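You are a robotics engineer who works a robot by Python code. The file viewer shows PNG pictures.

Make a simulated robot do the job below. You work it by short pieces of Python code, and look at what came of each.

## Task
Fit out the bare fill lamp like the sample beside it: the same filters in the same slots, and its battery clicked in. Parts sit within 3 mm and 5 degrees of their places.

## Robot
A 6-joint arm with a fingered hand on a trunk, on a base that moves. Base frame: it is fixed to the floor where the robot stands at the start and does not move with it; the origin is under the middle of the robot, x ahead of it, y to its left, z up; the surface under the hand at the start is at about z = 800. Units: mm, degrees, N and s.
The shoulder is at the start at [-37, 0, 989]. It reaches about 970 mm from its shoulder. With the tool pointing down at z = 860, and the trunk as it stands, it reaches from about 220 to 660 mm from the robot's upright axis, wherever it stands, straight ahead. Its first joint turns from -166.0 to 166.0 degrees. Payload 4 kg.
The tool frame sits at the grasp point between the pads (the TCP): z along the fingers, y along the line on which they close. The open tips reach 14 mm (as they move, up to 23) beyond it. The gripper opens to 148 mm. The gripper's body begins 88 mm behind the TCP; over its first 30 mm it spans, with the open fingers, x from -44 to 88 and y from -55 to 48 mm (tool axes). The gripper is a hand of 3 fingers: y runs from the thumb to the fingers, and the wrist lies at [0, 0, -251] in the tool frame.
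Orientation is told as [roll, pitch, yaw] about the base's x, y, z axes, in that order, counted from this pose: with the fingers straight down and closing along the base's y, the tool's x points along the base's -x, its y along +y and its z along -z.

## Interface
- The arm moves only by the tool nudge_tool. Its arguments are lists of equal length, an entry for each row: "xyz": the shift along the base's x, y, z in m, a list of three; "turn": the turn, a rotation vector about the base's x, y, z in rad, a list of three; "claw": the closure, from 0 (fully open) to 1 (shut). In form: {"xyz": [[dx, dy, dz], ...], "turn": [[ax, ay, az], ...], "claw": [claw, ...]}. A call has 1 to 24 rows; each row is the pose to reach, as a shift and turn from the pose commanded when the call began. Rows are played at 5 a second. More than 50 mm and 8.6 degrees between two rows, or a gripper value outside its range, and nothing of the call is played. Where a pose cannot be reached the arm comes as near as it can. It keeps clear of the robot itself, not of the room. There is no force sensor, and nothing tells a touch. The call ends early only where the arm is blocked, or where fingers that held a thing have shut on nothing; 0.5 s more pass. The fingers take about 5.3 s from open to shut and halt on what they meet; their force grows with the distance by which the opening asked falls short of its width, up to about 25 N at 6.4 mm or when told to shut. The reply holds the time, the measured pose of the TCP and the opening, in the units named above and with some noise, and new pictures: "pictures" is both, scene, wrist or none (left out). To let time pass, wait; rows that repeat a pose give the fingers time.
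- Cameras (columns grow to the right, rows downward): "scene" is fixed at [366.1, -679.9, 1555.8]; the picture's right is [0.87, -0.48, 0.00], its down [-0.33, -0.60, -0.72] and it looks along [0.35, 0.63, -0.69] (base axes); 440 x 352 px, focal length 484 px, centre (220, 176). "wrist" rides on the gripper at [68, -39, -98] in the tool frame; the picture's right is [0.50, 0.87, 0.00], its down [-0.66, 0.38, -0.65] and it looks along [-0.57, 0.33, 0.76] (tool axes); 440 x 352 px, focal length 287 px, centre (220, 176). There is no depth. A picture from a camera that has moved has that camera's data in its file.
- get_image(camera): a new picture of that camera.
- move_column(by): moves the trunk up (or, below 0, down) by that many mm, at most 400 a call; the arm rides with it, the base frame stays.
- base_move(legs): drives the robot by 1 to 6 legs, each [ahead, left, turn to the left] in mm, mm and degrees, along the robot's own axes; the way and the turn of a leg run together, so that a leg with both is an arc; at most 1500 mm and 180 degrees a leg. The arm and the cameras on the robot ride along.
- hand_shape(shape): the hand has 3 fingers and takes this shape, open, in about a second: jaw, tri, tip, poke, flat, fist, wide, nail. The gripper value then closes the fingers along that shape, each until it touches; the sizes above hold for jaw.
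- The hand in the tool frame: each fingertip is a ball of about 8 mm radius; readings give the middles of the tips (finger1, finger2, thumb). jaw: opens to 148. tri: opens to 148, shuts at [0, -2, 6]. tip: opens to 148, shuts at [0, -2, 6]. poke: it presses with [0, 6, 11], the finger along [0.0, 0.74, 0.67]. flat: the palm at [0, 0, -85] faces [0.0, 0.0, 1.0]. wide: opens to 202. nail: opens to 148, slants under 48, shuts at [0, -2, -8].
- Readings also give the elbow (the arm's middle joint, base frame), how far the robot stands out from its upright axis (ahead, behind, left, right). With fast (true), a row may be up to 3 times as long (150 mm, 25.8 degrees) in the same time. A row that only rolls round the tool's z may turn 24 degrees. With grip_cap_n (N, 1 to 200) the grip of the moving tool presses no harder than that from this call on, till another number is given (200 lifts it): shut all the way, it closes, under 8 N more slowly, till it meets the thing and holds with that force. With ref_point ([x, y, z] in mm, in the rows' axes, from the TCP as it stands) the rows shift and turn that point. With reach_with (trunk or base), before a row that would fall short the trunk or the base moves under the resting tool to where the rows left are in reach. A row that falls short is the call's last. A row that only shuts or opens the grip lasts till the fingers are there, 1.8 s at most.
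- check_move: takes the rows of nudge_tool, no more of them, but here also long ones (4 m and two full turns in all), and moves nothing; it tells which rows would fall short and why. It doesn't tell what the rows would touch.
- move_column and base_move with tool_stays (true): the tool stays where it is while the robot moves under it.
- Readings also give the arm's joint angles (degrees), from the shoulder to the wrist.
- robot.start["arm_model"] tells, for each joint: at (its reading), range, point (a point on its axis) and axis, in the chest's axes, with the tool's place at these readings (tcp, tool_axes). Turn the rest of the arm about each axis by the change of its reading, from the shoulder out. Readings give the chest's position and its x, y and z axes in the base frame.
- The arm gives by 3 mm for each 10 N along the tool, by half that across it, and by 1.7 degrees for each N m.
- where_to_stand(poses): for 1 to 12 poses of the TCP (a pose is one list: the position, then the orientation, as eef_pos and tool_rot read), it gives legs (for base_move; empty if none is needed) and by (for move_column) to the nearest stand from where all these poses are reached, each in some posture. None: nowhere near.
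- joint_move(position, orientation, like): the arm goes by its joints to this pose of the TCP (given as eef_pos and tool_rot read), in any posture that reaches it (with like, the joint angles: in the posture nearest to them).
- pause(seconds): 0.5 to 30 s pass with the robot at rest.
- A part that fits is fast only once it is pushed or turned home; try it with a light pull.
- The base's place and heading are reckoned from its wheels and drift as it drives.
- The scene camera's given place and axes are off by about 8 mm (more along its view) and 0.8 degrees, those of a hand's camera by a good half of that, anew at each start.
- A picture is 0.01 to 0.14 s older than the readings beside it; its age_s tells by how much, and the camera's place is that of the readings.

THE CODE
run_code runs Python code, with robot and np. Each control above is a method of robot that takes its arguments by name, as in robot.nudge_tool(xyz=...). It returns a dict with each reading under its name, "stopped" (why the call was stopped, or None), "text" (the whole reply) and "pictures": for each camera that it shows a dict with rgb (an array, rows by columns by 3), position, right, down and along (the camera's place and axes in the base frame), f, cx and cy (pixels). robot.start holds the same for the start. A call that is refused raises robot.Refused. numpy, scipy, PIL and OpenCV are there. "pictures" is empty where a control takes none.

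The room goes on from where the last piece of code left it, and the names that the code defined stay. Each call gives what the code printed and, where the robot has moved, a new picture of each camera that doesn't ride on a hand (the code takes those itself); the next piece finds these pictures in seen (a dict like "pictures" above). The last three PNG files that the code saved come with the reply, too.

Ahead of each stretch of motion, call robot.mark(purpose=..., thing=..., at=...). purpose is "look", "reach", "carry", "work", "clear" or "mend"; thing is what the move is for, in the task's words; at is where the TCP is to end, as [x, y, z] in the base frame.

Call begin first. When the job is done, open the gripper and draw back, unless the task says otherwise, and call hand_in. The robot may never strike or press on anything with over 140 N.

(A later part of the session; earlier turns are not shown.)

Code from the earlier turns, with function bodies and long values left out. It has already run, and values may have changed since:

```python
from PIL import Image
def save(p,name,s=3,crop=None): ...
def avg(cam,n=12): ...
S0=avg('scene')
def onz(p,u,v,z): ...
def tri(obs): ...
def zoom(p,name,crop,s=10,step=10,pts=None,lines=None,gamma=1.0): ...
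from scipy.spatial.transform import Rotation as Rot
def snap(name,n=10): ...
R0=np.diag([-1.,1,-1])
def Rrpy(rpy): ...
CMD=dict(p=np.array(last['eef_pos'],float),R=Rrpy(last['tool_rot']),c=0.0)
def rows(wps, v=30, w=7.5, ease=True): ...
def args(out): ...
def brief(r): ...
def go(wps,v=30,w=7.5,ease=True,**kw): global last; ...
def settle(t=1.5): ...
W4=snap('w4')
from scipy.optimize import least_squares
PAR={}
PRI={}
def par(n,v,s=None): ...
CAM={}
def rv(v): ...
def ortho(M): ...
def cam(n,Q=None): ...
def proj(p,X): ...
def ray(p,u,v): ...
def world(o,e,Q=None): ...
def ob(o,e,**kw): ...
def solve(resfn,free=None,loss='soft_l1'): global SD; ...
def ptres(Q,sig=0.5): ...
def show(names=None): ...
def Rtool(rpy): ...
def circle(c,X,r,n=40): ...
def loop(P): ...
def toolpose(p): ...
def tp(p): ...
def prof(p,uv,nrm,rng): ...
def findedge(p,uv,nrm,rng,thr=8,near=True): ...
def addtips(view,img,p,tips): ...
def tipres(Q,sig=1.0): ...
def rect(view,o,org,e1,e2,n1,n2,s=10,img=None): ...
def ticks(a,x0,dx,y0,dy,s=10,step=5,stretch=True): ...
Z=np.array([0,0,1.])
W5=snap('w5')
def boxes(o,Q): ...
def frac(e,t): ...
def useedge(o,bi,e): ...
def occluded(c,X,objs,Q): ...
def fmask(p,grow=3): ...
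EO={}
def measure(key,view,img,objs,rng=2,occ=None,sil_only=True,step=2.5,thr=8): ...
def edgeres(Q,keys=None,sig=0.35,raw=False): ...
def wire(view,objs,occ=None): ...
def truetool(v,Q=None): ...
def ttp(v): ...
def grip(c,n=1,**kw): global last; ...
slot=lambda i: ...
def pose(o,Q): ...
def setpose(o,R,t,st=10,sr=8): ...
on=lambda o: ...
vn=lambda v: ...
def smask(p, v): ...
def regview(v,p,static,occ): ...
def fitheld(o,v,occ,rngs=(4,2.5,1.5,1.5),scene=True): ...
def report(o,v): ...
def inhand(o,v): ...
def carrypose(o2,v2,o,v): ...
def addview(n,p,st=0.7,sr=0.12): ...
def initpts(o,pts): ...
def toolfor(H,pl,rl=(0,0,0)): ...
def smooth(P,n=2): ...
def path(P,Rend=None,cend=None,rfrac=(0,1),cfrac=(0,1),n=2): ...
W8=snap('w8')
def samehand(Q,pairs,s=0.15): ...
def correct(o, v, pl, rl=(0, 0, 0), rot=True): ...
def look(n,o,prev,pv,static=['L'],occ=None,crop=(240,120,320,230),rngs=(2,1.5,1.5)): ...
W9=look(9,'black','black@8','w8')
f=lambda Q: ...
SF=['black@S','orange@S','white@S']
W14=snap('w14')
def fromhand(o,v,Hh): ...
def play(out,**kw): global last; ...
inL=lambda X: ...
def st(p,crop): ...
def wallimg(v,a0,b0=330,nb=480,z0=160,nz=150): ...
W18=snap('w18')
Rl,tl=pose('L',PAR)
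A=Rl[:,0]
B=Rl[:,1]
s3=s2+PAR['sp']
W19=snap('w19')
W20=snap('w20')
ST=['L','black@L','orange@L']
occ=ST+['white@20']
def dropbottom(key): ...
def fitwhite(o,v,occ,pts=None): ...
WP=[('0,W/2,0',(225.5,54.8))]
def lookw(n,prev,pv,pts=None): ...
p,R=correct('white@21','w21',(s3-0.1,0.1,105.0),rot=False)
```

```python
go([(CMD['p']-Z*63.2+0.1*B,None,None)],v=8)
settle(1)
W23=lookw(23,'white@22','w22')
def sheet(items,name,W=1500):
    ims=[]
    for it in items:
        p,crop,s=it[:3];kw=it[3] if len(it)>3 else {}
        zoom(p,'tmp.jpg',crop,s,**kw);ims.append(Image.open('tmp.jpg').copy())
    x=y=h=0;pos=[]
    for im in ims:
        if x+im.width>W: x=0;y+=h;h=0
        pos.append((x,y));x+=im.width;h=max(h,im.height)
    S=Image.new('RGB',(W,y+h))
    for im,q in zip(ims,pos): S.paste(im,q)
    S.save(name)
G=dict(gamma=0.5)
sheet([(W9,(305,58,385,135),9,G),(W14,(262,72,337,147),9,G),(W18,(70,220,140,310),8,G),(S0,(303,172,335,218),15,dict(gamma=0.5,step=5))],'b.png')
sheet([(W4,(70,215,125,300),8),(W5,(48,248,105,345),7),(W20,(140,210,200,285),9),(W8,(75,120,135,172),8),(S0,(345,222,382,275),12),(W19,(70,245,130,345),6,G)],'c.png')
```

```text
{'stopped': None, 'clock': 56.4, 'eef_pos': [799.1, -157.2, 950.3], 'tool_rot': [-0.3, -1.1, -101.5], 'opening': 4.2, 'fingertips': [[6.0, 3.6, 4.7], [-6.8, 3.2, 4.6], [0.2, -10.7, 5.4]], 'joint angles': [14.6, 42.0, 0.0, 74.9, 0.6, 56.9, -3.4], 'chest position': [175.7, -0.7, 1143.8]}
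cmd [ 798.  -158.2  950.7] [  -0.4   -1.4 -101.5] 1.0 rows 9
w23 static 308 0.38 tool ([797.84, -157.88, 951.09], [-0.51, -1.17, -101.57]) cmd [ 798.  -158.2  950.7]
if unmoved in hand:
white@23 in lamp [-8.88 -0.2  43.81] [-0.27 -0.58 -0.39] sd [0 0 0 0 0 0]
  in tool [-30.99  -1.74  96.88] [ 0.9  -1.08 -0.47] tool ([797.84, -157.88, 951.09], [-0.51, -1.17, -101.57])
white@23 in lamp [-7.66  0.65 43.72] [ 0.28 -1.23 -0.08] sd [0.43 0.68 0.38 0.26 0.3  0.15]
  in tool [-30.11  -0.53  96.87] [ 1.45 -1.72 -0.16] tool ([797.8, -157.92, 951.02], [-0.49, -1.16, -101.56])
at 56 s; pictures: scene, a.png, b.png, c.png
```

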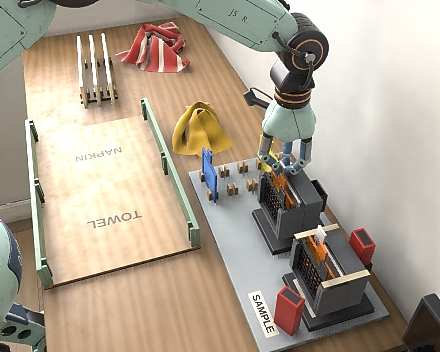

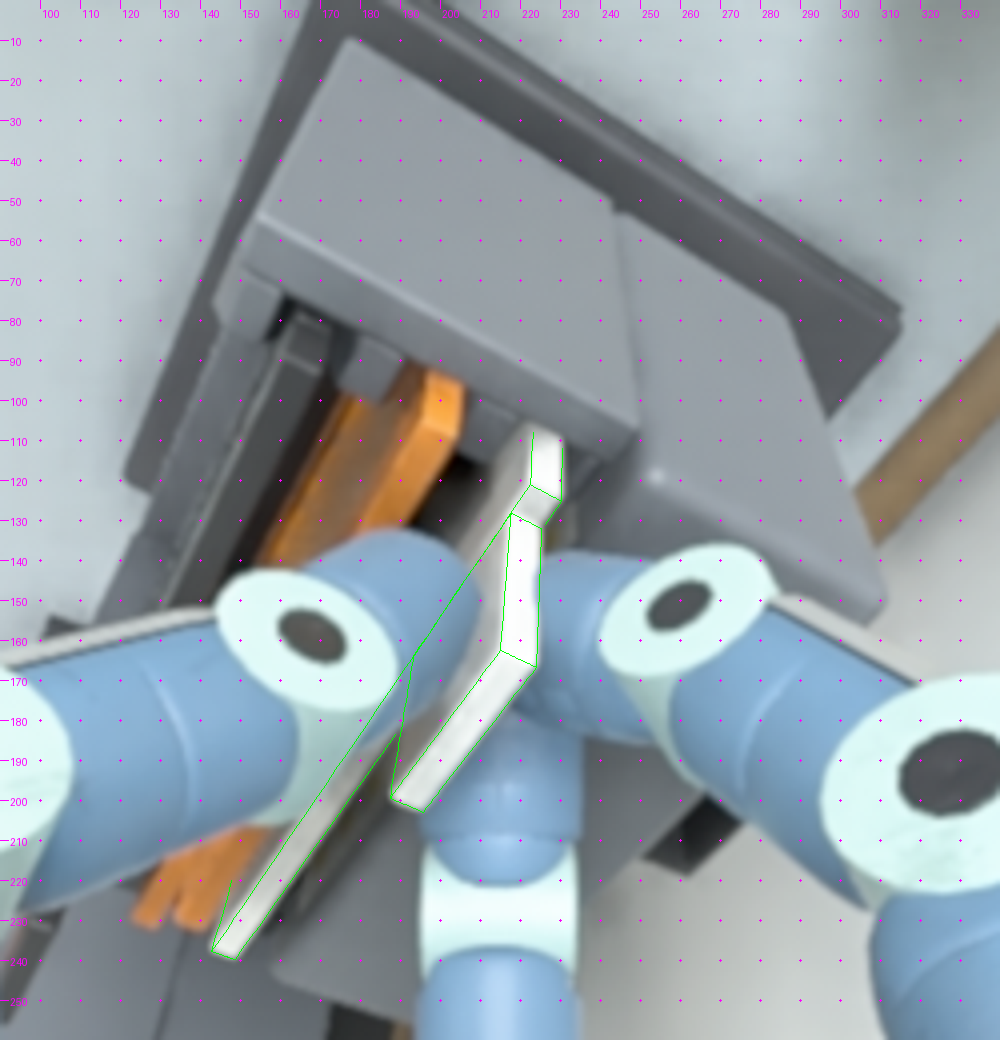

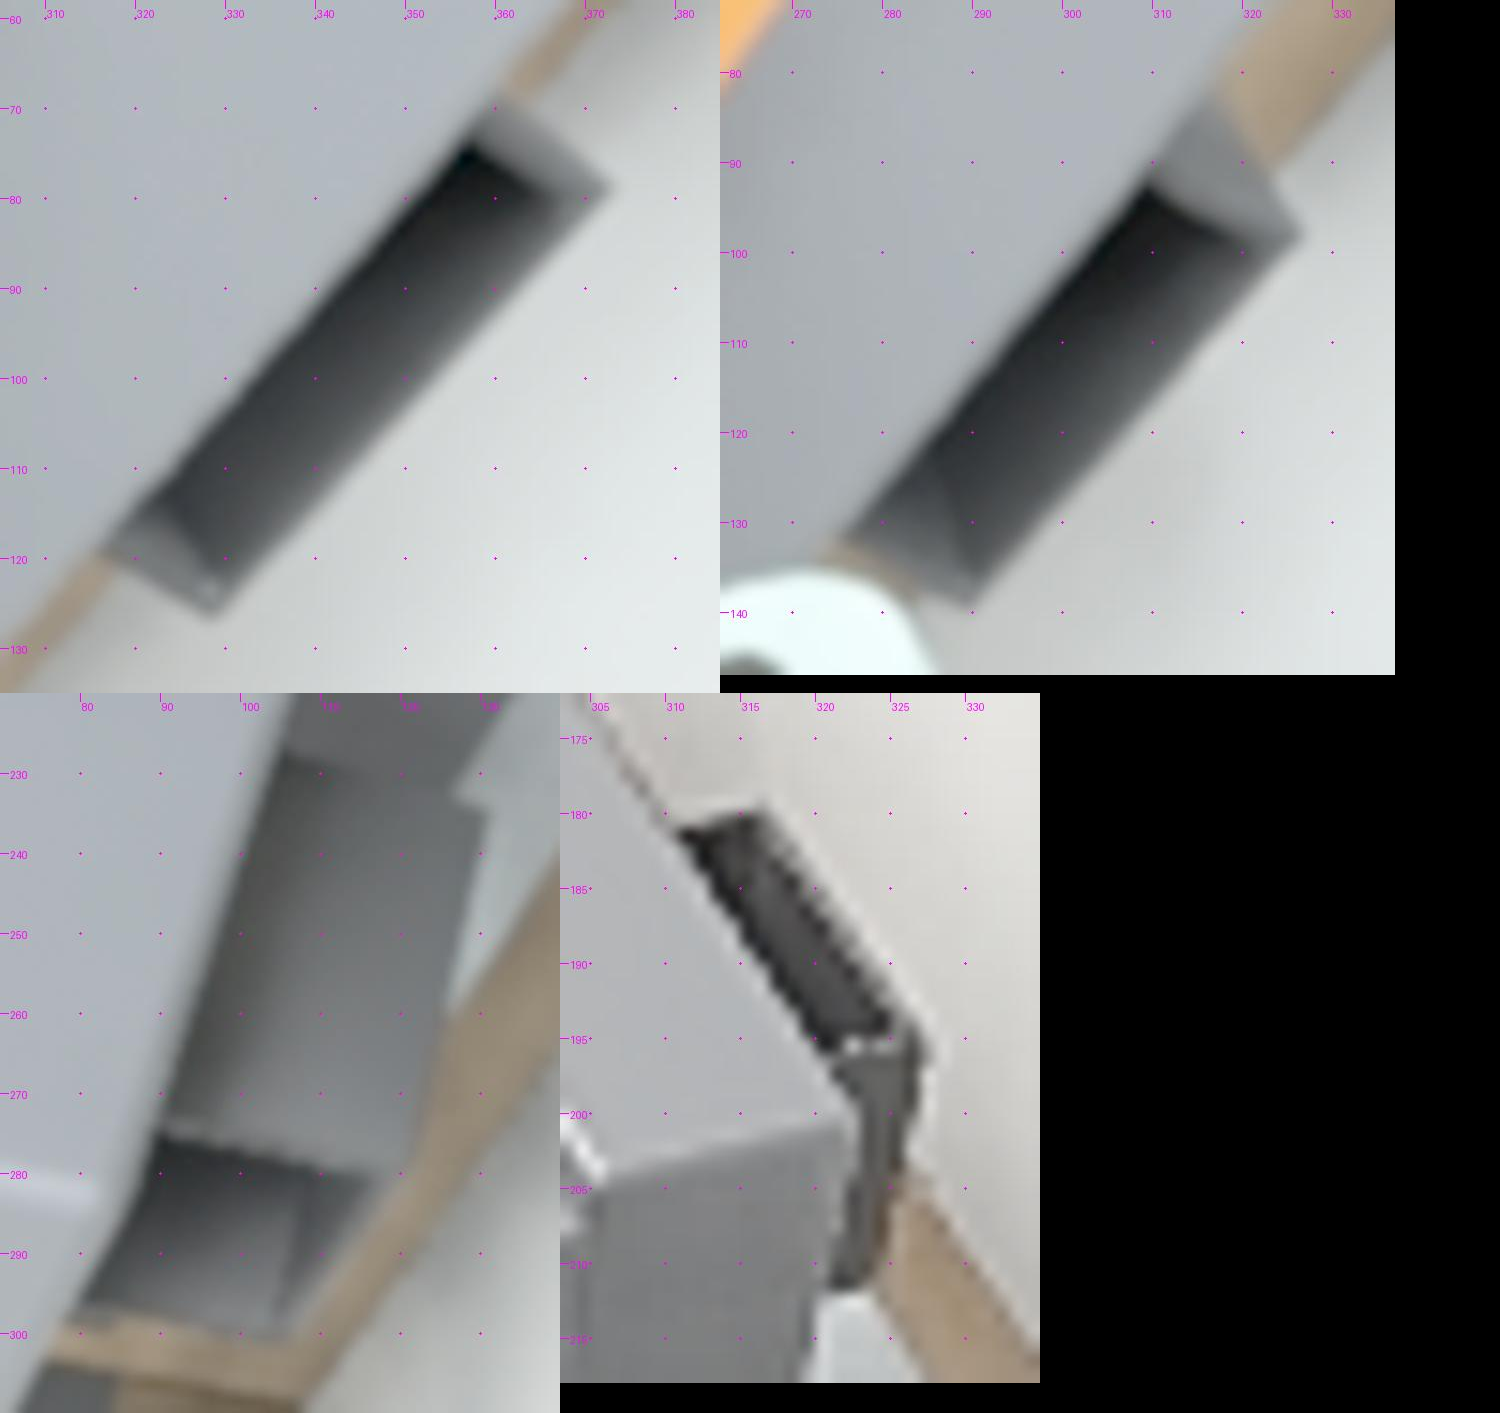

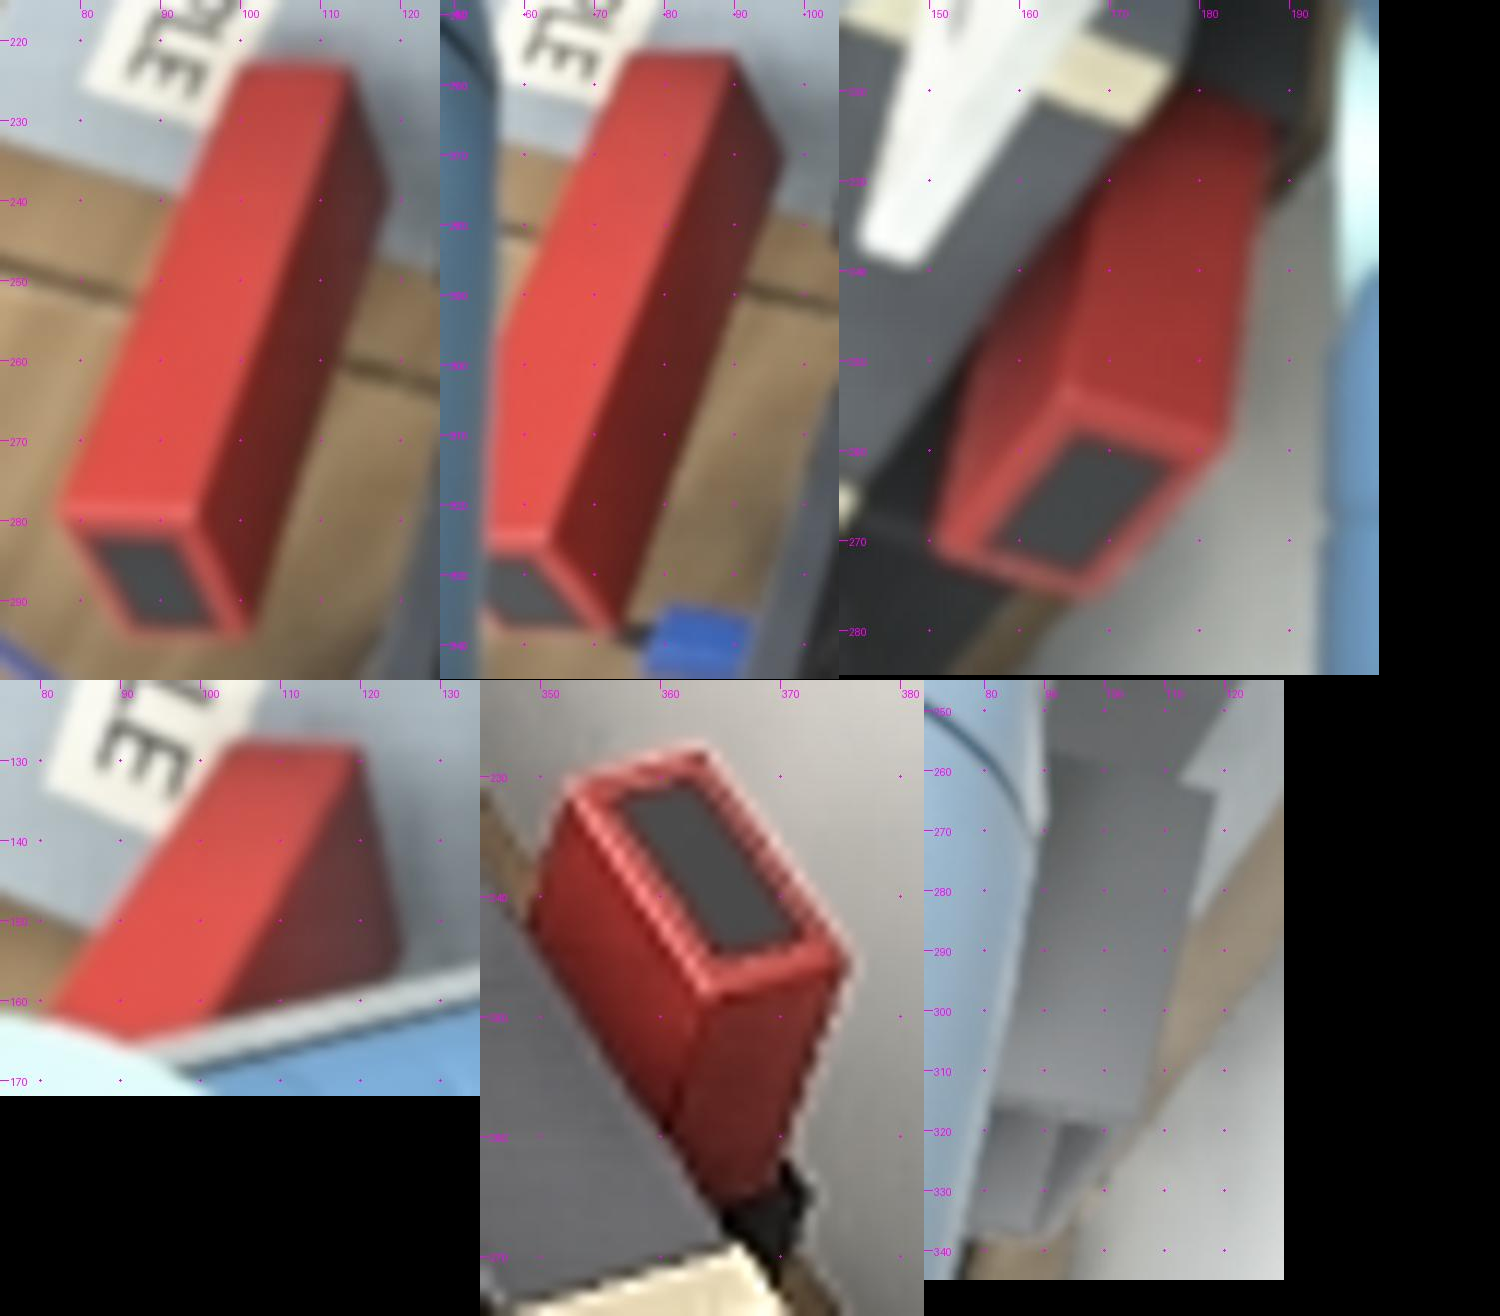

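```python
for n,v in dict(Ba=22,Bb=40,Bh=90,pa1=62,pb0=-24,pb1=24,pz0=45,pz1=95).items(): par(n,v,20)
_boxes=boxes;_pose=pose;_use=useedge
def boxes(o,Q):
    if o.startswith('bat'): return np.array([[-Q['Ba']/2,Q['Ba']/2,-Q['Bb']/2,Q['Bb']/2,0,Q['Bh']]])
    if o in('P','PS'): return np.array([[Q['d'],Q['pa1'],Q['pb0'],Q['pb1'],Q['pz0'],Q['pz1']]])
    return _boxes(o,Q)
def pose(o,Q): return _pose({'P':'L','PS':'S'}.get(o,o),Q)
def useedge(o,bi,e):
    if o in('P','PS'): return not(e[0] in(1,2) and e[1]==0)
    return _use(o,bi,e)
SV=('s0','w3','w4','w7','w8','w20')
for rng in(2.5,1.5):
    for v in SV: measure('S'+v,v,CAM[v],['S']+SF,rng,occ=['L','S']+SF+{'w7':['black@7'],'w8':['black@8'],'w20':['white@20','black@L','orange@L']}.get(v,[]))
    solve(lambda Q:edgeres(Q,['S'+v for v in SV]),['Sx','Sy','Syaw']+sum([on(o) for o in SF],[]))
Rs,ts=pose('S',PAR);print(Rl.T@(ts-tl),PAR['Syaw'])
for o in SF: print(o,Rs.T@(pose(o,PAR)[1]-ts))
setpose('bat@0',rv([0,0,18]),np.array([672,-365,PAR['zm']]),20,20);PRI['bat@0z']=(PAR['zm'],0.3);PRI['bat@0r0']=(0,0.05);PRI['bat@0r1']=(0,0.05)
setpose('bat@S',Rs,ts+Rs@[47,0,50],20,0.3)
pts=[('s0','bat@0','-Ba/2,Bb/2,0',(273.8,322.7)),('s0','bat@0','-Ba/2,-Bb/2,0',(291.5,336.5)),('s0','bat@0','-Ba/2,Bb/2,Bh',(277.2,293.5)),('s0','bat@0','Ba/2,Bb/2,Bh',(285.7,285)),('s0','bat@0','Ba/2,-Bb/2,Bh',(305.2,300)),
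('w4','bat@0','-Ba/2,Bb/2,0',(100,222.5)),('w4','bat@0','Ba/2,Bb/2,0',(114,223)),('w4','bat@0','-Ba/2,Bb/2,Bh',(77,279.5)),('w4','bat@0','Ba/2,-Bb/2,Bh',(101.3,295)),('w8','bat@0','-Ba/2,Bb/2,0',(103.5,127.3)),('w8','bat@0','Ba/2,Bb/2,0',(120,127.8)),('w8','bat@0','Ba/2,-Bb/2,0',(125.7,154.5)),
('s0','bat@S','-Ba/2,Bb/2,Bh',(352.3,230.3)),('s0','bat@S','Ba/2,Bb/2,Bh',(363.6,227.3)),('s0','bat@S','Ba/2,-Bb/2,Bh',(376.2,245)),('w20','bat@S','-Ba/2,-Bb/2,Bh',(149.7,271.7)),('w20','bat@S','Ba/2,-Bb/2,Bh',(167.7,277.3)),('w20','bat@S','Ba/2,Bb/2,Bh',(183.5,260)),('w3','bat@S','-Ba/2,-Bb/2,Bh',(11,260.7)),('w3','bat@S','Ba/2,-Bb/2,Bh',(21.3,270.3)),('w3','bat@S','Ba/2,Bb/2,Bh',(52.7,268)),
('s0','P','pa1,pb1,pz1',(316.7,179.3)),('s0','P','pa1,pb0,pz1',(327.7,195)),('s0','P','pa1,pb0,pz0',(324,211.7)),('w9','P','pa1,pb1,pz1',(373.3,78.7)),('w9','P','pa1,pb0,pz1',(328.7,127)),('w14','P','pa1,pb1,pz1',(327.2,98)),('w14','P','pa1,pb0,pz1',(289.5,139.7)),('w18','P','pa1,pb1,pz0',(131,234.3)),('w18','P','pa1,pb1,pz1',(121.5,280)),('w18','P','pa1,pb0,pz1',(106.3,301.7))]
f=lambda Q:np.concatenate([(proj(cam(v,Q),world(o,e,Q))-uv)/0.7 for v,o,e,uv in pts])
BP='Ba Bb Bh pa1 pb0 pb1 pz0 pz1'.split()
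solve(f,BP+on('bat@0')+on('bat@S'));print(f(PAR)*.7);show()
BK=[]
for rng in(1.5,):
  for o,vs in(('bat@0',('s0','w4','w5','w8','w9','w14','w20')),('bat@S',('s0','w3','w20','w21','w14')),('P',('s0','w8','w9','w10','w14','w15','w16','w18','w20','w21'))):
    for v in vs:
        measure(o+v,v,CAM[v],[o],rng,occ=['L','S','PS',o],step=1.5)
        if EO[o+v]: BK.append(o+v)
        else: del EO[o+v]
  solve(lambda Q:np.concatenate([f(Q)*0.5,edgeres(Q,BK)]),BP+on('bat@0')+on('bat@S'));show()
print('sample battery',Rs.T@(pose('bat@S',PAR)[1]-ts),'loose',inL(pose('bat@0',PAR)[1]))
def wl(v,o,occ=None,g=0.6): return dict(gamma=g,lines=wire(v,o,occ or ['L','S']+o))
sheet([(W9,(305,58,385,135),6,wl('w9',['P'])),(W18,(70,220,140,310),6,wl('w18',['P'])),(S0,(303,172,335,218),12,wl('s0',['P'])),(W4,(70,215,125,300),7,wl('w4',['bat@0'])),(W20,(140,190,200,285),6,wl('w20',['bat@S','PS'])),(S0,(345,222,382,275),11,wl('s0',['bat@S','PS']))],'a.png')
Image.fromarray(np.hstack([ticks((255*(rect(v,'L',[28,30,PAR['pz1']],[1,0,0],[0,-1,0],42,60,8)/255)**0.6),28,1,30,-1,8) for v in('w9','w14','w18','s0')])).save('b.png')
```

```text
[  -3. -167.    0.] -11.351508173417786
black@S [-36.5   3.   44.2]
orange@S [-22.5   0.   42.9]
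white@S [-8.8 -0.2 44. ]
[-0.5 -0.2  0.1  0.6  0.4 -0.2 -0.1  0.3  0.2 -0.1 -0.1 -0.3  0.1 -0.5
 -0.2 -0.1  0.1  0.1 -0.1  0.2  0.2  0.2  0.  -0.1 -0.2  0.3 -0.4  0.3
 -0.4  0.5  1.  -0.2  0.2 -0.6 -0.6 -0.  -0.4  0.7  0.2  0.9  0.   0.4
 -0.1  0.1 -0.3  0.4 -0.2 -0.1  0.5  0.2  0.4  0.1 -0.3  0.3  0.2  0.5
  0.2  0.  -0.4 -0.9 -0.6 -0.3]
Ba=20.49±0.50; Bb=38.98±0.56; Bh=89.15±0.61; pa1=62.69±0.29; pb0=-22.95±0.44; pb1=22.98±0.35; pz0=49.97±0.77; pz1=95.33±0.45; bat@0x=669.04±0.31; bat@0y=-370.07±0.40; bat@0z=811.14±0.28; bat@0r0=-0.00±0.05; bat@0r1=-0.00±0.05; bat@0r2=28.57±0.92; bat@Sx=808.90±0.62; bat@Sy=-364.02±0.70; bat@Sz=865.16±0.76; bat@Sr0=0.00±0.29; bat@Sr1=-0.01±0.30; bat@Sr2=0.11±0.29
Ba=20.60±0.13; Bb=38.66±0.19; Bh=87.39±0.18; pa1=62.96±0.09; pb0=-23.47±0.08; pb1=22.82±0.05; pz0=50.00±0.18; pz1=94.51±0.16; bat@0x=669.03±0.07; bat@0y=-370.21±0.13; bat@0z=811.36±0.15; bat@0r0=-0.01±0.05; bat@0r1=-0.01±0.05; bat@0r2=28.22±0.34; bat@Sx=808.80±0.31; bat@Sy=-364.60±0.34; bat@Sz=866.57±0.21; bat@Sr0=-0.12±0.27; bat@Sr1=-0.16±0.24; bat@Sr2=-0.32±0.24
sample battery [49.1 -0.7 55.5] loose [ -89.6 -201.2    0.3]
at 56 s; pictures: a.png, b.png
```

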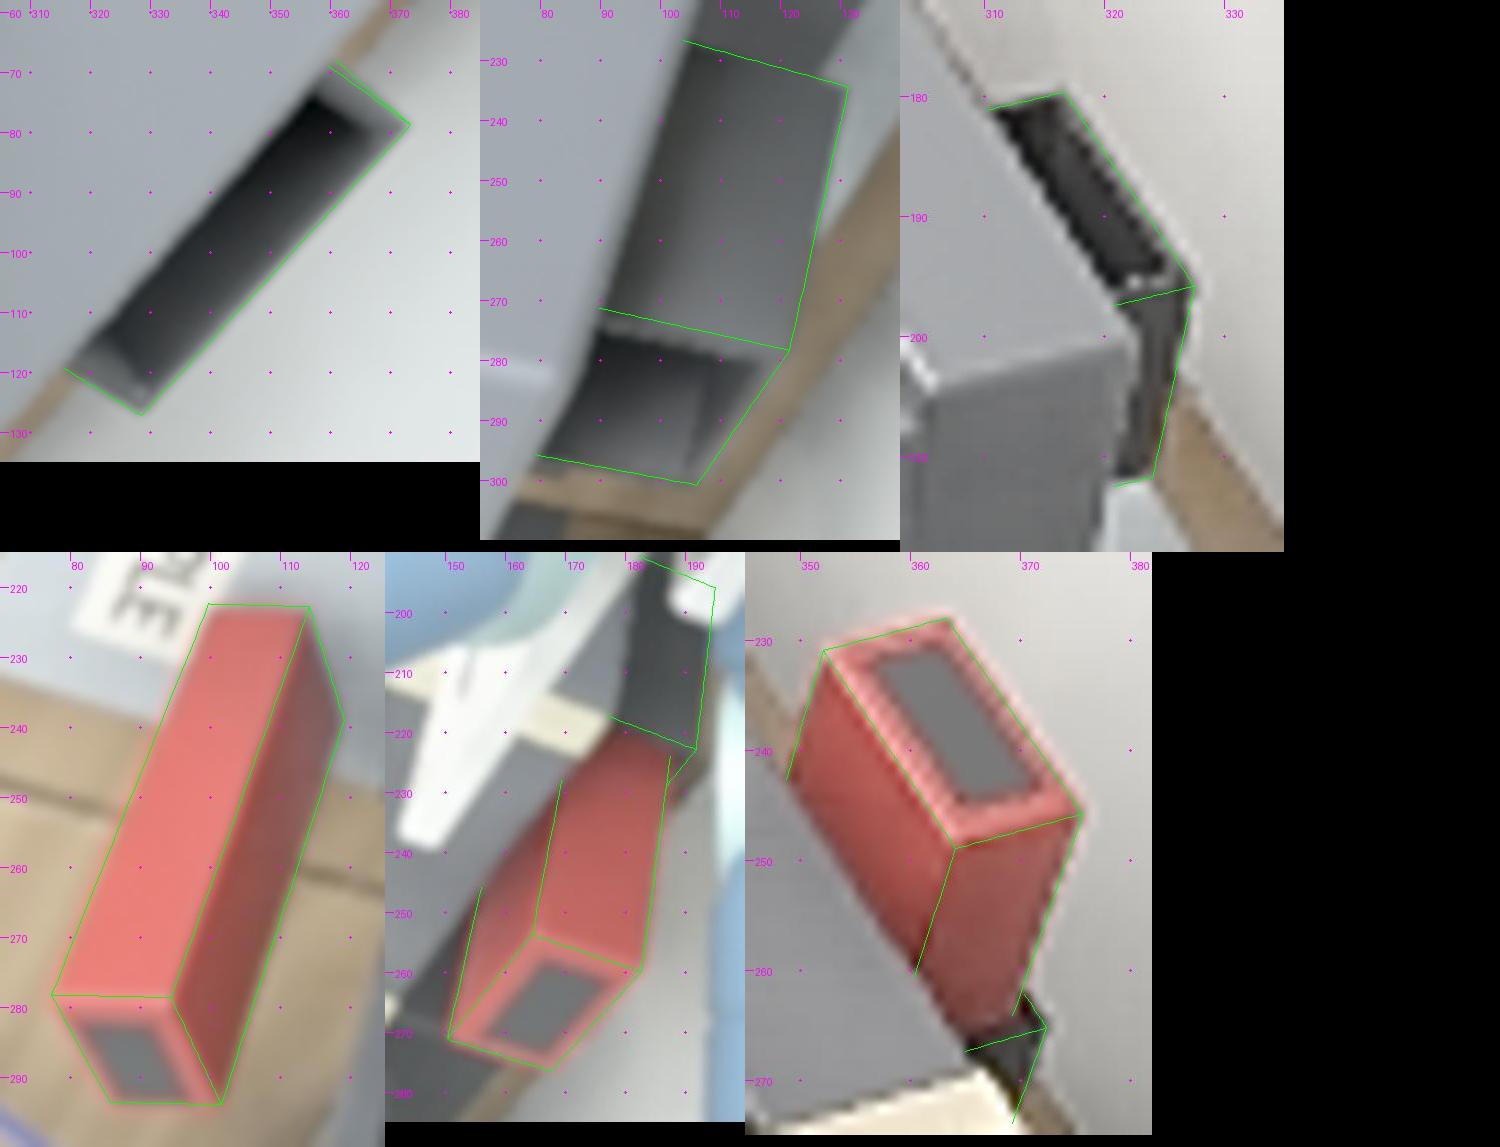

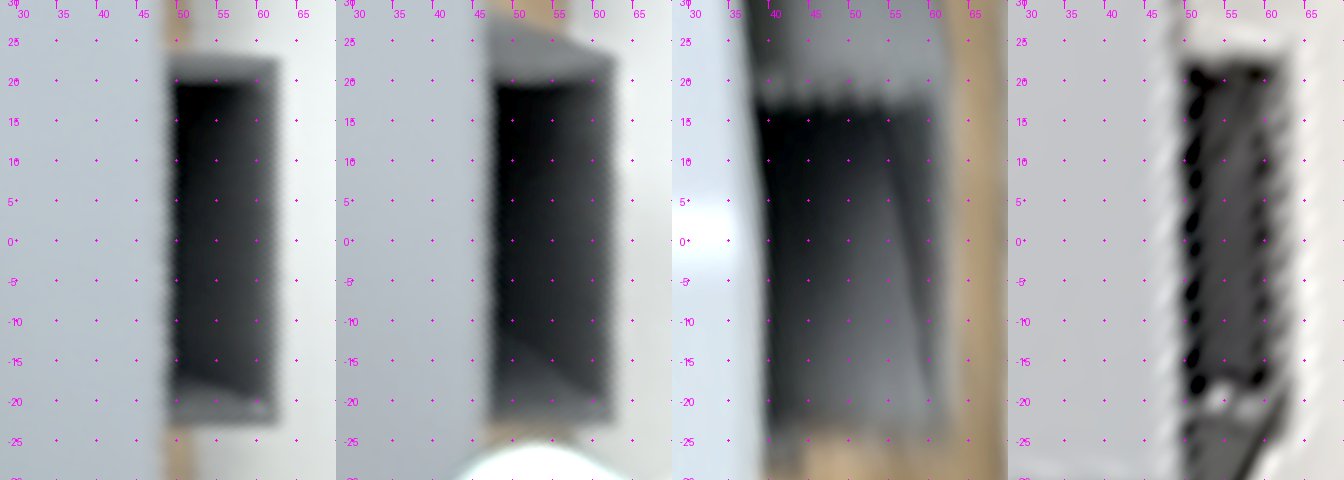

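```python
def pin(v,uw,us):
    Rt,tt=truetool(v)
    f=lambda x:np.concatenate([proj(cam(v),tt+Rt@[x[2],-x[0],x[1]])-uw,proj(cam('s0'),tt+Rt@[-x[2],-x[0],x[1]])-us])
    s=least_squares(f,[40,-10,10]);return s.x,s.fun
print('r=25 distal',pin('w5',(130,143),(219.4,148.9)),'middle',pin('w5',(19,175.3),(209.8,139.6)))
print('r=8 distal',pin('w7',(173,161.3),(227.3,133)),'middle',pin('w7',(77,186.7),(216.2,124.7)))
Rt,tt=truetool('w4');c=cam('w4');d=Rt.T@ray(c,82,126);o=Rt.T@(c['position']-tt);print('r=45 distal',o+d*(9-o[0])/d[0])
Rt,tt=truetool('w5');c=cam('w5')
for uv in((19,175.3),(62.5,181),(20,149),(130,143),(154,152)):
    d=Rt.T@ray(c,*uv);o=Rt.T@(c['position']-tt);print(o+d*(9.5-o[0])/d[0])
As=np.arange(94,146,3);VS=['w2','w3','w4','w5','w7','w8','w10','w11','w12','w14','w16','w18','w20','w22','w23']
grp=dict(w2=0,w3=1,w4=2,w5=3,w7=2,w8=4,w10=4,w11=5,w12=6,w14=7,w16=7,w18=8,w20=9,w22=9,w23=10)
tot=[]
for a0 in As:
    im={v:wallimg(v,a0,330,700,200,190) for v in VS};num=den=0
    for i,v1 in enumerate(VS):
        for v2 in VS[i+1:]:
            if grp[v1]==grp[v2]: continue
            k=im[v1][1]&im[v2][1]
            if k.sum()>500: num+=k.sum()*np.corrcoef(np.tanh(im[v1][0][k]*2),np.tanh(im[v2][0][k]*2))[0,1];den+=k.sum()
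    tot.append(num/den)
print(list(zip(As.tolist(),(np.array(tot)*100).round(1).tolist())))
for v,uv in(('w18',(900/3,100/3)),('w18',(550/3,597/3)),('w20',(330,35.5)),('w3',(240,190.3)),('w12',(1160/3,300/3))):
    print(v,[inL(onz(cam(v),*uv,PAR['zm']-dz)) for dz in(3,8)])
```

```text
r=25 distal (array([ 34.9, -11. ,   6.5]), array([ 0.1, -0. , -0.3, -0.3])) middle (array([ 54.2, -40.6,   8.8]), array([ 0. , -0. , -0. , -0.1]))
r=8 distal (array([ 19.4, -10. ,   5.7]), array([ 0. , -0. , -0.2, -0. ])) middle (array([ 42.5, -38.6,   9.4]), array([ 0. , -0. , -0.1, -0.3]))
r=45 distal [  9.  -49.2 -15.8]
[  9.5 -54.  -41.1]
[  9.5 -45.8 -38.5]
[  9.5 -57.4 -33.6]
[  9.5 -35.  -14.9]
[  9.5 -27.2 -14.3]
[(94, 7.2), (97, 8.4), (100, 9.4), (103, 10.2), (106, 11.5), (109, 14.5), (112, 16.3), (115, 16.9), (118, 17.1), (121, 16.2), (124, 14.5), (127, 12.6), (130, 10.9), (133, 9.6), (136, 8.6), (139, 7.2), (142, 5.5), (145, 4.5)]
w18 [array([106.2, 234.9,  -3. ]), array([108.2, 234.4,  -8. ])]
w18 [array([107.1,  37.6,  -3. ]), array([109.2,  32.7,  -8. ])]
w20 [array([92.2, 81.7, -3. ]), array([94.3, 81.4, -8. ])]
w3 [array([104.5,  71.8,  -3. ]), array([109.3,  71.6,  -8. ])]
w12 [array([104.2, 200.7,  -3. ]), array([107.9, 200.2,  -8. ])]
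at 56 s; pictures: none, as the robot has not moved
```

```python
def handpts(p,R,r):
    Rt=R.as_matrix()@R0;K=np.array([[r,5.5],[r+10-(r-25)*0.2,-11],[54.2+(r-25)*0.68,-40.6],[38,-88]])
    P=np.vstack([a+np.linspace(0,1,8)[:,None]*(b-a) for a,b in zip(K,K[1:])])
    return [p+np.stack([P[:,0]*dx,P[:,0]*dy,P[:,1]],1)@Rt.T for dx,dy in((.866,.5),(-.866,.5),(0,-1))]
def clear(p,R,r,objs):
    out=[]
    for X in handpts(p,R,r):
        m=1e9
        for o in objs:
            Ro,to=pose(o,PAR);Xl=(X-to)@Ro;Bx=list(boxes(o,PAR))
            if o=='S': Bx.append(np.array([-47,35,-55,55,100,126]))
            for b in Bx: m=min(m,np.linalg.norm(np.maximum(0,np.maximum(b[0::2]-Xl,Xl-b[1::2])),axis=1).min())
        out.append(m-10)
    return np.array(out)
setpose('white@L',Rl,tl+Rl@[s3,0,43.5],3,0.5)
OBST=['L','black@L','orange@L','white@L','S']+SF
def batgrip():
    Rb,tb_=pose('bat@0',PAR)
    Rg=Rot.from_matrix(Rb@rv([0,-2.5,0])@rv([0,0,-120]));tip=tb_+Rb@[0,-6.3,88-10]
    return tip-Rg.as_matrix()@R0@[0,0,5.5],Rg
gp,Rg=batgrip();print(gp,Rg.as_euler('xyz',degrees=True))
for dz in(0,10,20,30,50): print(dz,clear(gp+Z*dz,Rg,31,OBST),clear(gp+Z*dz,Rg,31,['bat@0']))
p=CMD['p'];c0=CMD['c'];CMD['c']=0.79
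WPs=path([p+Z*48,p+Z*50-A*60-B*90,gp+Z*90-A*12+B*15,gp+Z*34],Rg,0.69,rfrac=(0.15,0.8),cfrac=(0.1,0.5))
rs=rows(WPs,v=24);print(len(rs),[round(clear(q,R,8+74*(1-c),OBST).min()) for q,R,c in rs],robot.check_move(**args(rs))['text'][:60]);CMD['c']=c0
```

```text
[ 670.6 -376.3  894.9] [   2.2    1.2 -103.3]
0 [-2.2 15.9 58.4] [6.5 8.  6.5]
10 [ 0.5 15.9 58.4] [6.6 8.  6.5]
20 [ 3.2 15.2 57.9] [10.3 10.9  9. ]
30 [ 5.9 15.1 57.8] [17.3 17.3 15.5]
50 [10.7 15.2 57.8] [34.9 34.4 32.8]
15 [5, 14, 23, 26, 27, 26, 27, 33, 41, 34, 30, 29, 24, 12, 7] every row is in reach
fingertips at the last pose, as now be
at 56 s; pictures: scene
```

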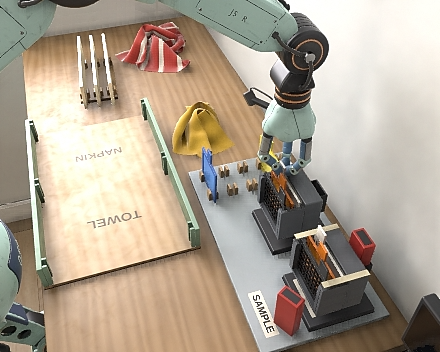

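```python
def clear(p,R,r,objs):
    out=[]
    for X in handpts(p,R,r):
        m=1e9
        for o in objs:
            Ro,to=pose(o,PAR);Xl=(X-to)@Ro;Bx=list(boxes(o,PAR))
            if o=='S': Bx+=[np.array([-48,35,-55,-40,100,127]),np.array([-48,35,40,55,100,127])]
            for b in Bx: m=min(m,np.linalg.norm(np.maximum(0,np.maximum(b[0::2]-Xl,Xl-b[1::2])),axis=1).min())
        out.append(m-10)
    return np.array(out)
def batgrip():
    Rb,tb_=pose('bat@0',PAR)
    Rg=Rot.from_matrix(Rb@rv([0,-3,0])@rv([0,0,-120]));tip=tb_+Rb@[0,-6.3,88-10]
    return tip-Rg.as_matrix()@R0@[0,0,5.5],Rg
gp,Rg=batgrip()
for dz in(0,10,20,30): print(dz,clear(gp+Z*dz,Rg,29,OBST),clear(gp+Z*dz,Rg,29,['bat@0']))
robot.mark(purpose='clear',thing='white filter',at=[float(x) for x in CMD['p']+Z*35])
grip(0.80,1)
robot.mark(purpose='reach',thing='battery',at=[float(x) for x in gp])
p=CMD['p']
go(path([p+Z*48,p+Z*50-A*60-B*90,gp+Z*90-A*12+B*15,gp+Z*30-A*2],Rg,0.715,rfrac=(0.15,0.8),cfrac=(0.1,0.5)),v=24)
settle(1)
W24=snap('w24');addview('w24',W24); save(W24,'w.png',3)
zoom(W24['scene'],'b.png',(225,150,385,350),6,gamma=0.8)
```

```text
0 [ 6.7 16.  56.4] [4.8 6.  4.8]
10 [ 9.4 15.1 56.1] [4.9 6.  4.8]
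20 [12.  14.4 54.9] [9.  9.2 7.5]
30 [14.7 14.3 54.8] [16.4 16.1 14.3]
{'stopped': None, 'clock': 57.6, 'eef_pos': [798.5, -157.2, 948.9], 'tool_rot': [-0.4, -1.1, -101.5], 'opening': 29.9, 'fingertips': [[19.1, 12.3, 5.2], [-19.8, 11.8, 6.3], [-0.4, -23.2, 5.5]], 'joint angles': [14.6, 42.1, 0.0, 74.9, 0.6, 56.8, -3.3], 'chest position': [175.8, -0.7, 1143.7]}
{'stopped': None, 'clock': 61.0, 'eef_pos': [670.9, -374.9, 924.0], 'tool_rot': [2.3, 1.5, -103.2], 'opening': 40.9, 'fingertips': [[24.5, 14.5, 5.9], [-25.5, 13.7, 5.2], [-0.1, -29.3, 6.1]], 'joint angles': [40.3, 42.1, 0.0, 82.5, 9.0, 49.1, -32.7], 'chest position': [175.9, -0.9, 1143.8]}
cmd [ 668.6 -375.9  924.9] [   2.6    1.5 -103.3] 0.715 rows 15
at 61 s; pictures: scene, w.png, b.png
```

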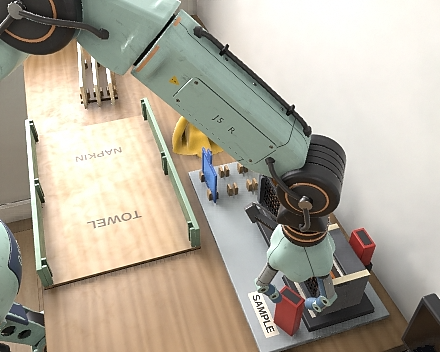

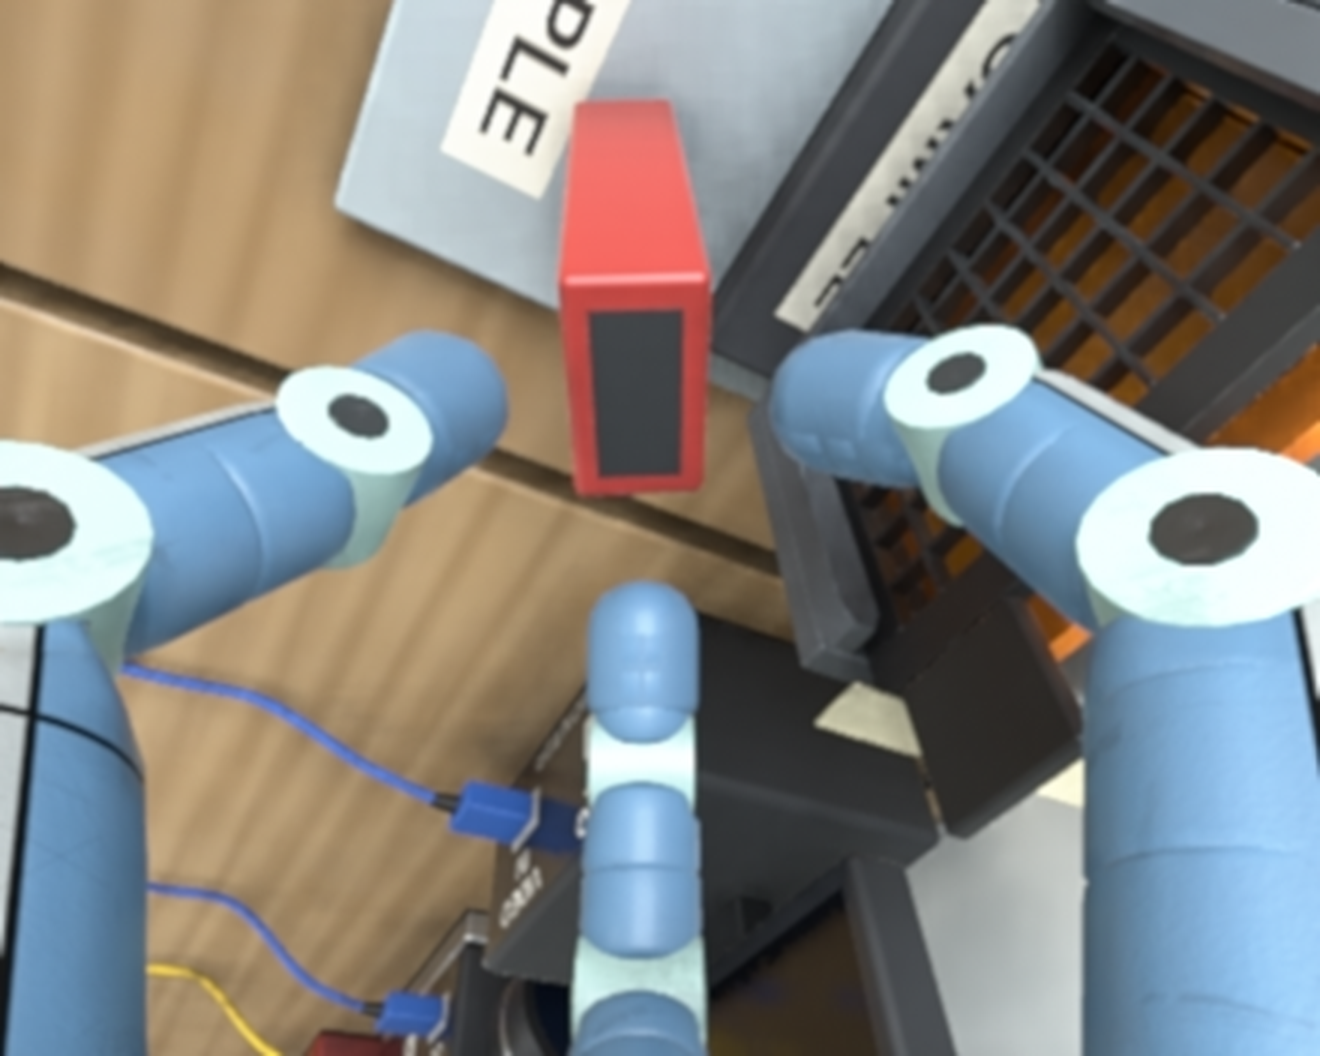

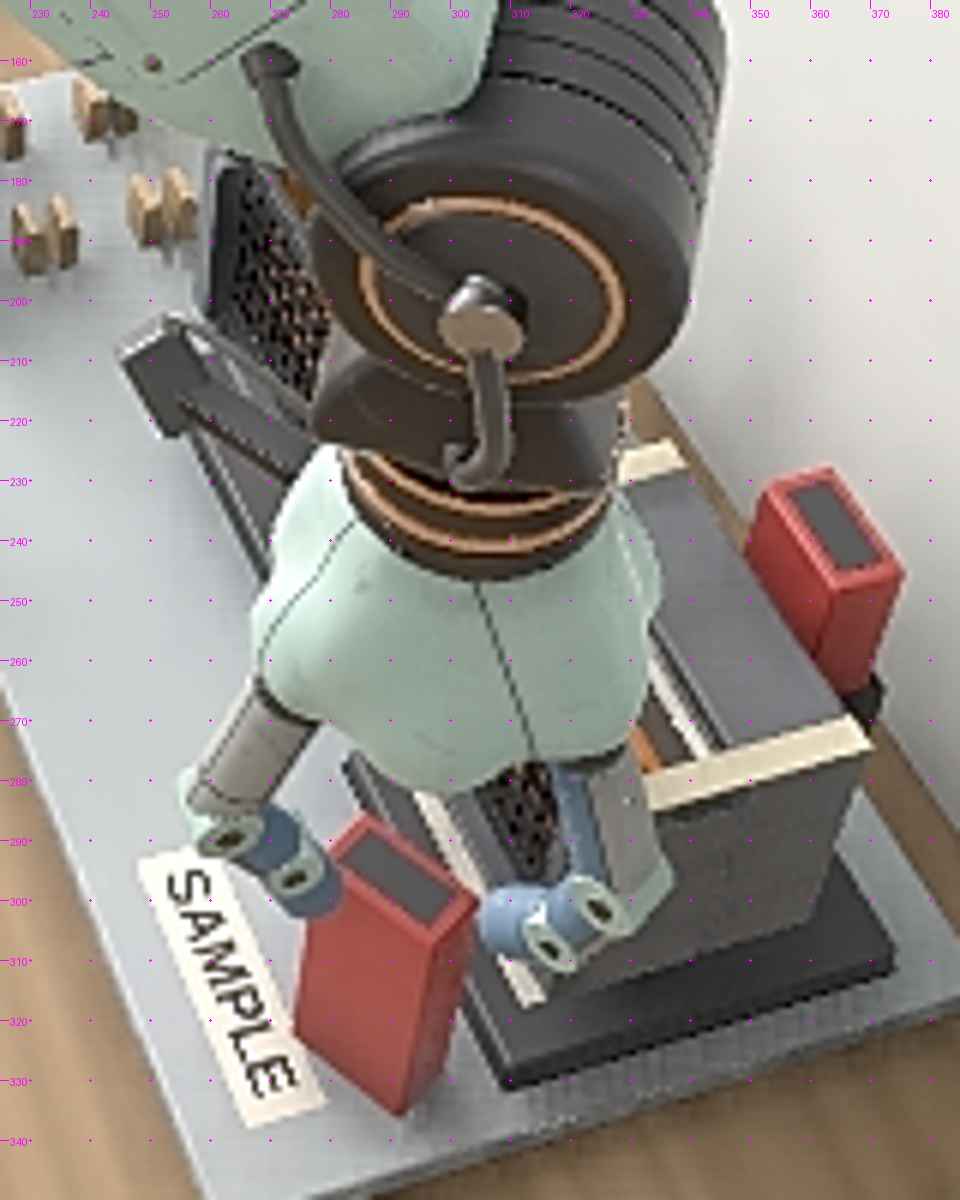

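```python
occ=['S','bat@0']+SF
p24=[('-Ba/2,Bb/2,0',(576/3,100/3)),('Ba/2,Bb/2,0',(669/3,98/3)),('-Ba/2,-Bb/2,Bh',(577/3,497/3)),('Ba/2,-Bb/2,Bh',(704/3,492/3)),('-Ba/2,Bb/2,Bh',(558/3,278/3)),('Ba/2,Bb/2,Bh',(713/3,275/3))]
f24=lambda Q:np.concatenate([(proj(cam('w24',Q),world('bat@0',e,Q))-uv)/0.7 for e,uv in p24])
free=['Ba','Bb','Bh']+on('bat@0')+on('bat@S')+vn('w24')
solve(lambda Q:np.concatenate([f24(Q),edgeres(Q,BK)]),free)
for rng in(2,1.5):
    measure('w24','w24',W24,['S','bat@0'],rng,occ=occ)
    solve(lambda Q:np.concatenate([f24(Q)*.5,edgeres(Q,BK+['w24'])]),free)
show();print(ttp('w24'),CMD['p'],f24(PAR)*.7)
print('sample battery',Rs.T@(pose('bat@S',PAR)[1]-ts))
gp,Rg=batgrip();print(gp,Rg.as_euler('xyz',degrees=True))
zoom(W24,'a.png',(140,0,440,290),4,lines=wire('w24',occ),gamma=0.8)
```

```text
Ba=20.87±0.08; Bb=38.49±0.16; Bh=87.44±0.19; bat@0x=669.10±0.06; bat@0y=-370.27±0.11; bat@0z=811.48±0.14; bat@0r0=-0.02±0.05; bat@0r1=0.04±0.04; bat@0r2=28.19±0.20; bat@Sx=808.80±0.31; bat@Sy=-364.64±0.35; bat@Sz=866.53±0.21; bat@Sr0=-0.13±0.27; bat@Sr1=-0.17±0.24; bat@Sr2=-0.20±0.23; w24_t0=0.26±0.23; w24_t1=-0.25±0.22; w24_t2=-2.39±0.23; w24_r0=0.05±0.07; w24_r1=0.07±0.07; w24_r2=-0.03±0.08
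([670.46, -375.49, 922.98], [2.35, 1.65, -103.21]) [ 668.6 -375.9  924.9] [-0.8  0.1  0.5  0.5 -0.2 -0.8 -1.1 -0.3  0.6 -0.4 -0.9 -0.3]
sample battery [49.1 -0.7 55.5]
[ 670.7 -376.4  895. ] [   2.6    1.5 -103.3]
at 61 s; pictures: a.png
```

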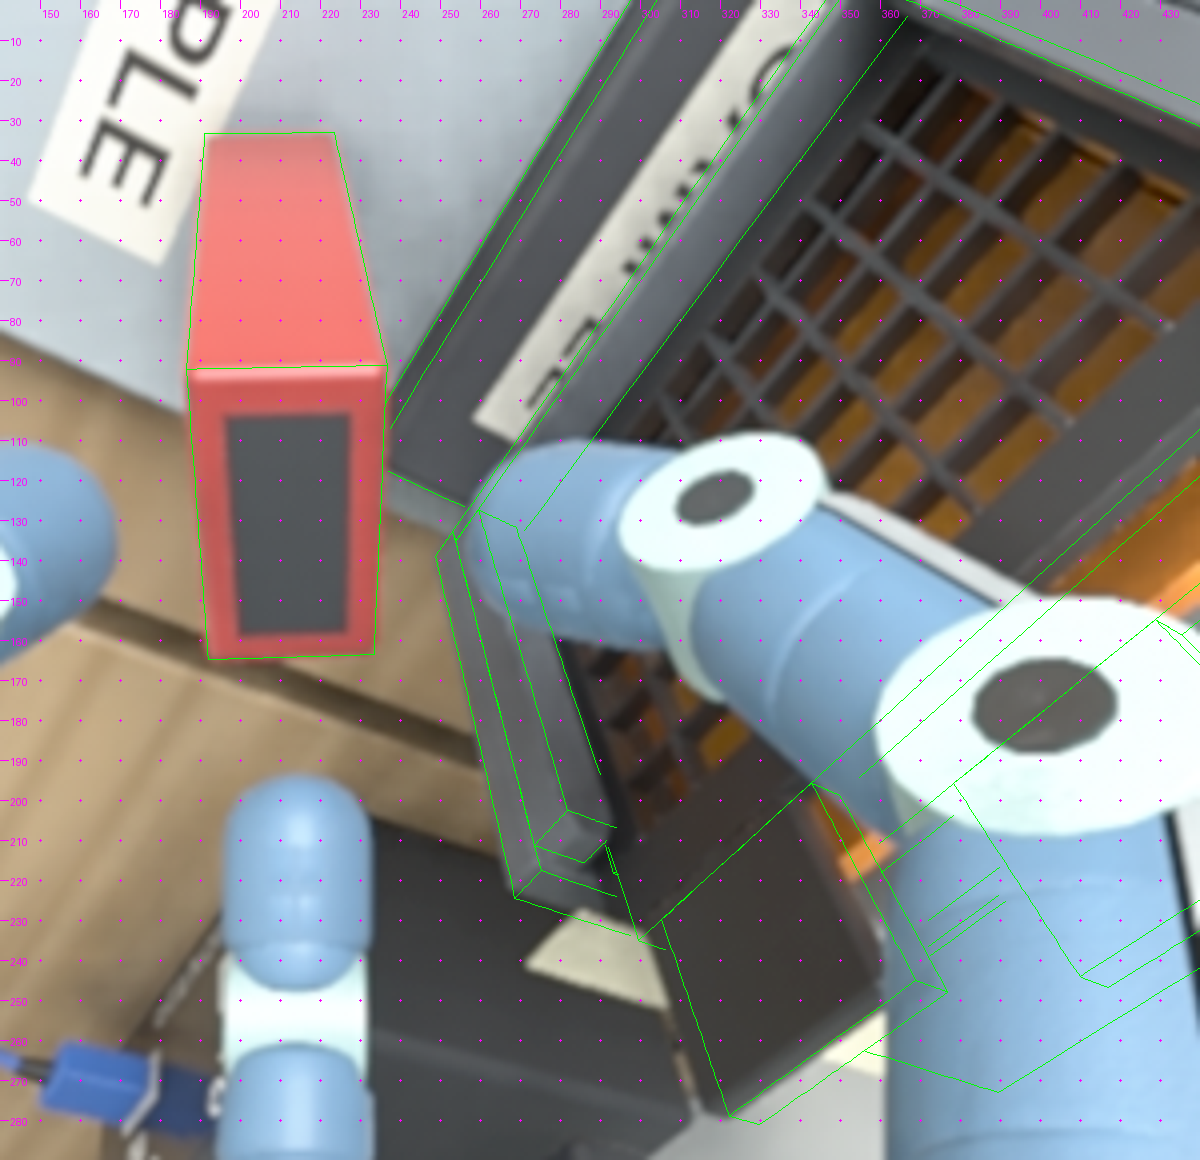

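```python
go([(gp-np.array([1.6,0.3,-0.6]),Rg,None)],v=8)
grip(1.0,1,grip_cap_n=22)
settle(1)
W25=snap('w25');addview('w25',W25); save(W25,'w.png',3)
zoom(W25['scene'],'b.png',(235,230,385,350),7,gamma=0.8)
```

```text
{'stopped': None, 'clock': 62.3, 'eef_pos': [669.2, -374.8, 893.6], 'tool_rot': [2.5, 1.6, -103.2], 'opening': 40.9, 'fingertips': [[24.5, 14.5, 5.9], [-25.5, 13.7, 5.2], [-0.1, -29.3, 6.1]], 'joint angles': [40.1, 44.9, 0.0, 82.7, 9.4, 46.1, -33.1], 'chest position': [175.8, -0.7, 1143.7]}
cmd [ 669.1 -376.7  895.6] [   2.6    1.5 -103.3] 0.715 rows 5
{'stopped': None, 'clock': 63.7, 'eef_pos': [669.2, -374.8, 893.4], 'tool_rot': [2.5, 1.6, -103.2], 'opening': 23.9, 'fingertips': [[15.9, 10.2, 5.3], [-16.2, 8.8, 4.9], [-0.4, -17.0, 4.9]], 'joint angles': [40.1, 44.9, 0.0, 82.8, 9.4, 46.0, -33.1], 'chest position': [175.8, -0.8, 1143.7]}
at 64 s; pictures: scene, w.png, b.png
```

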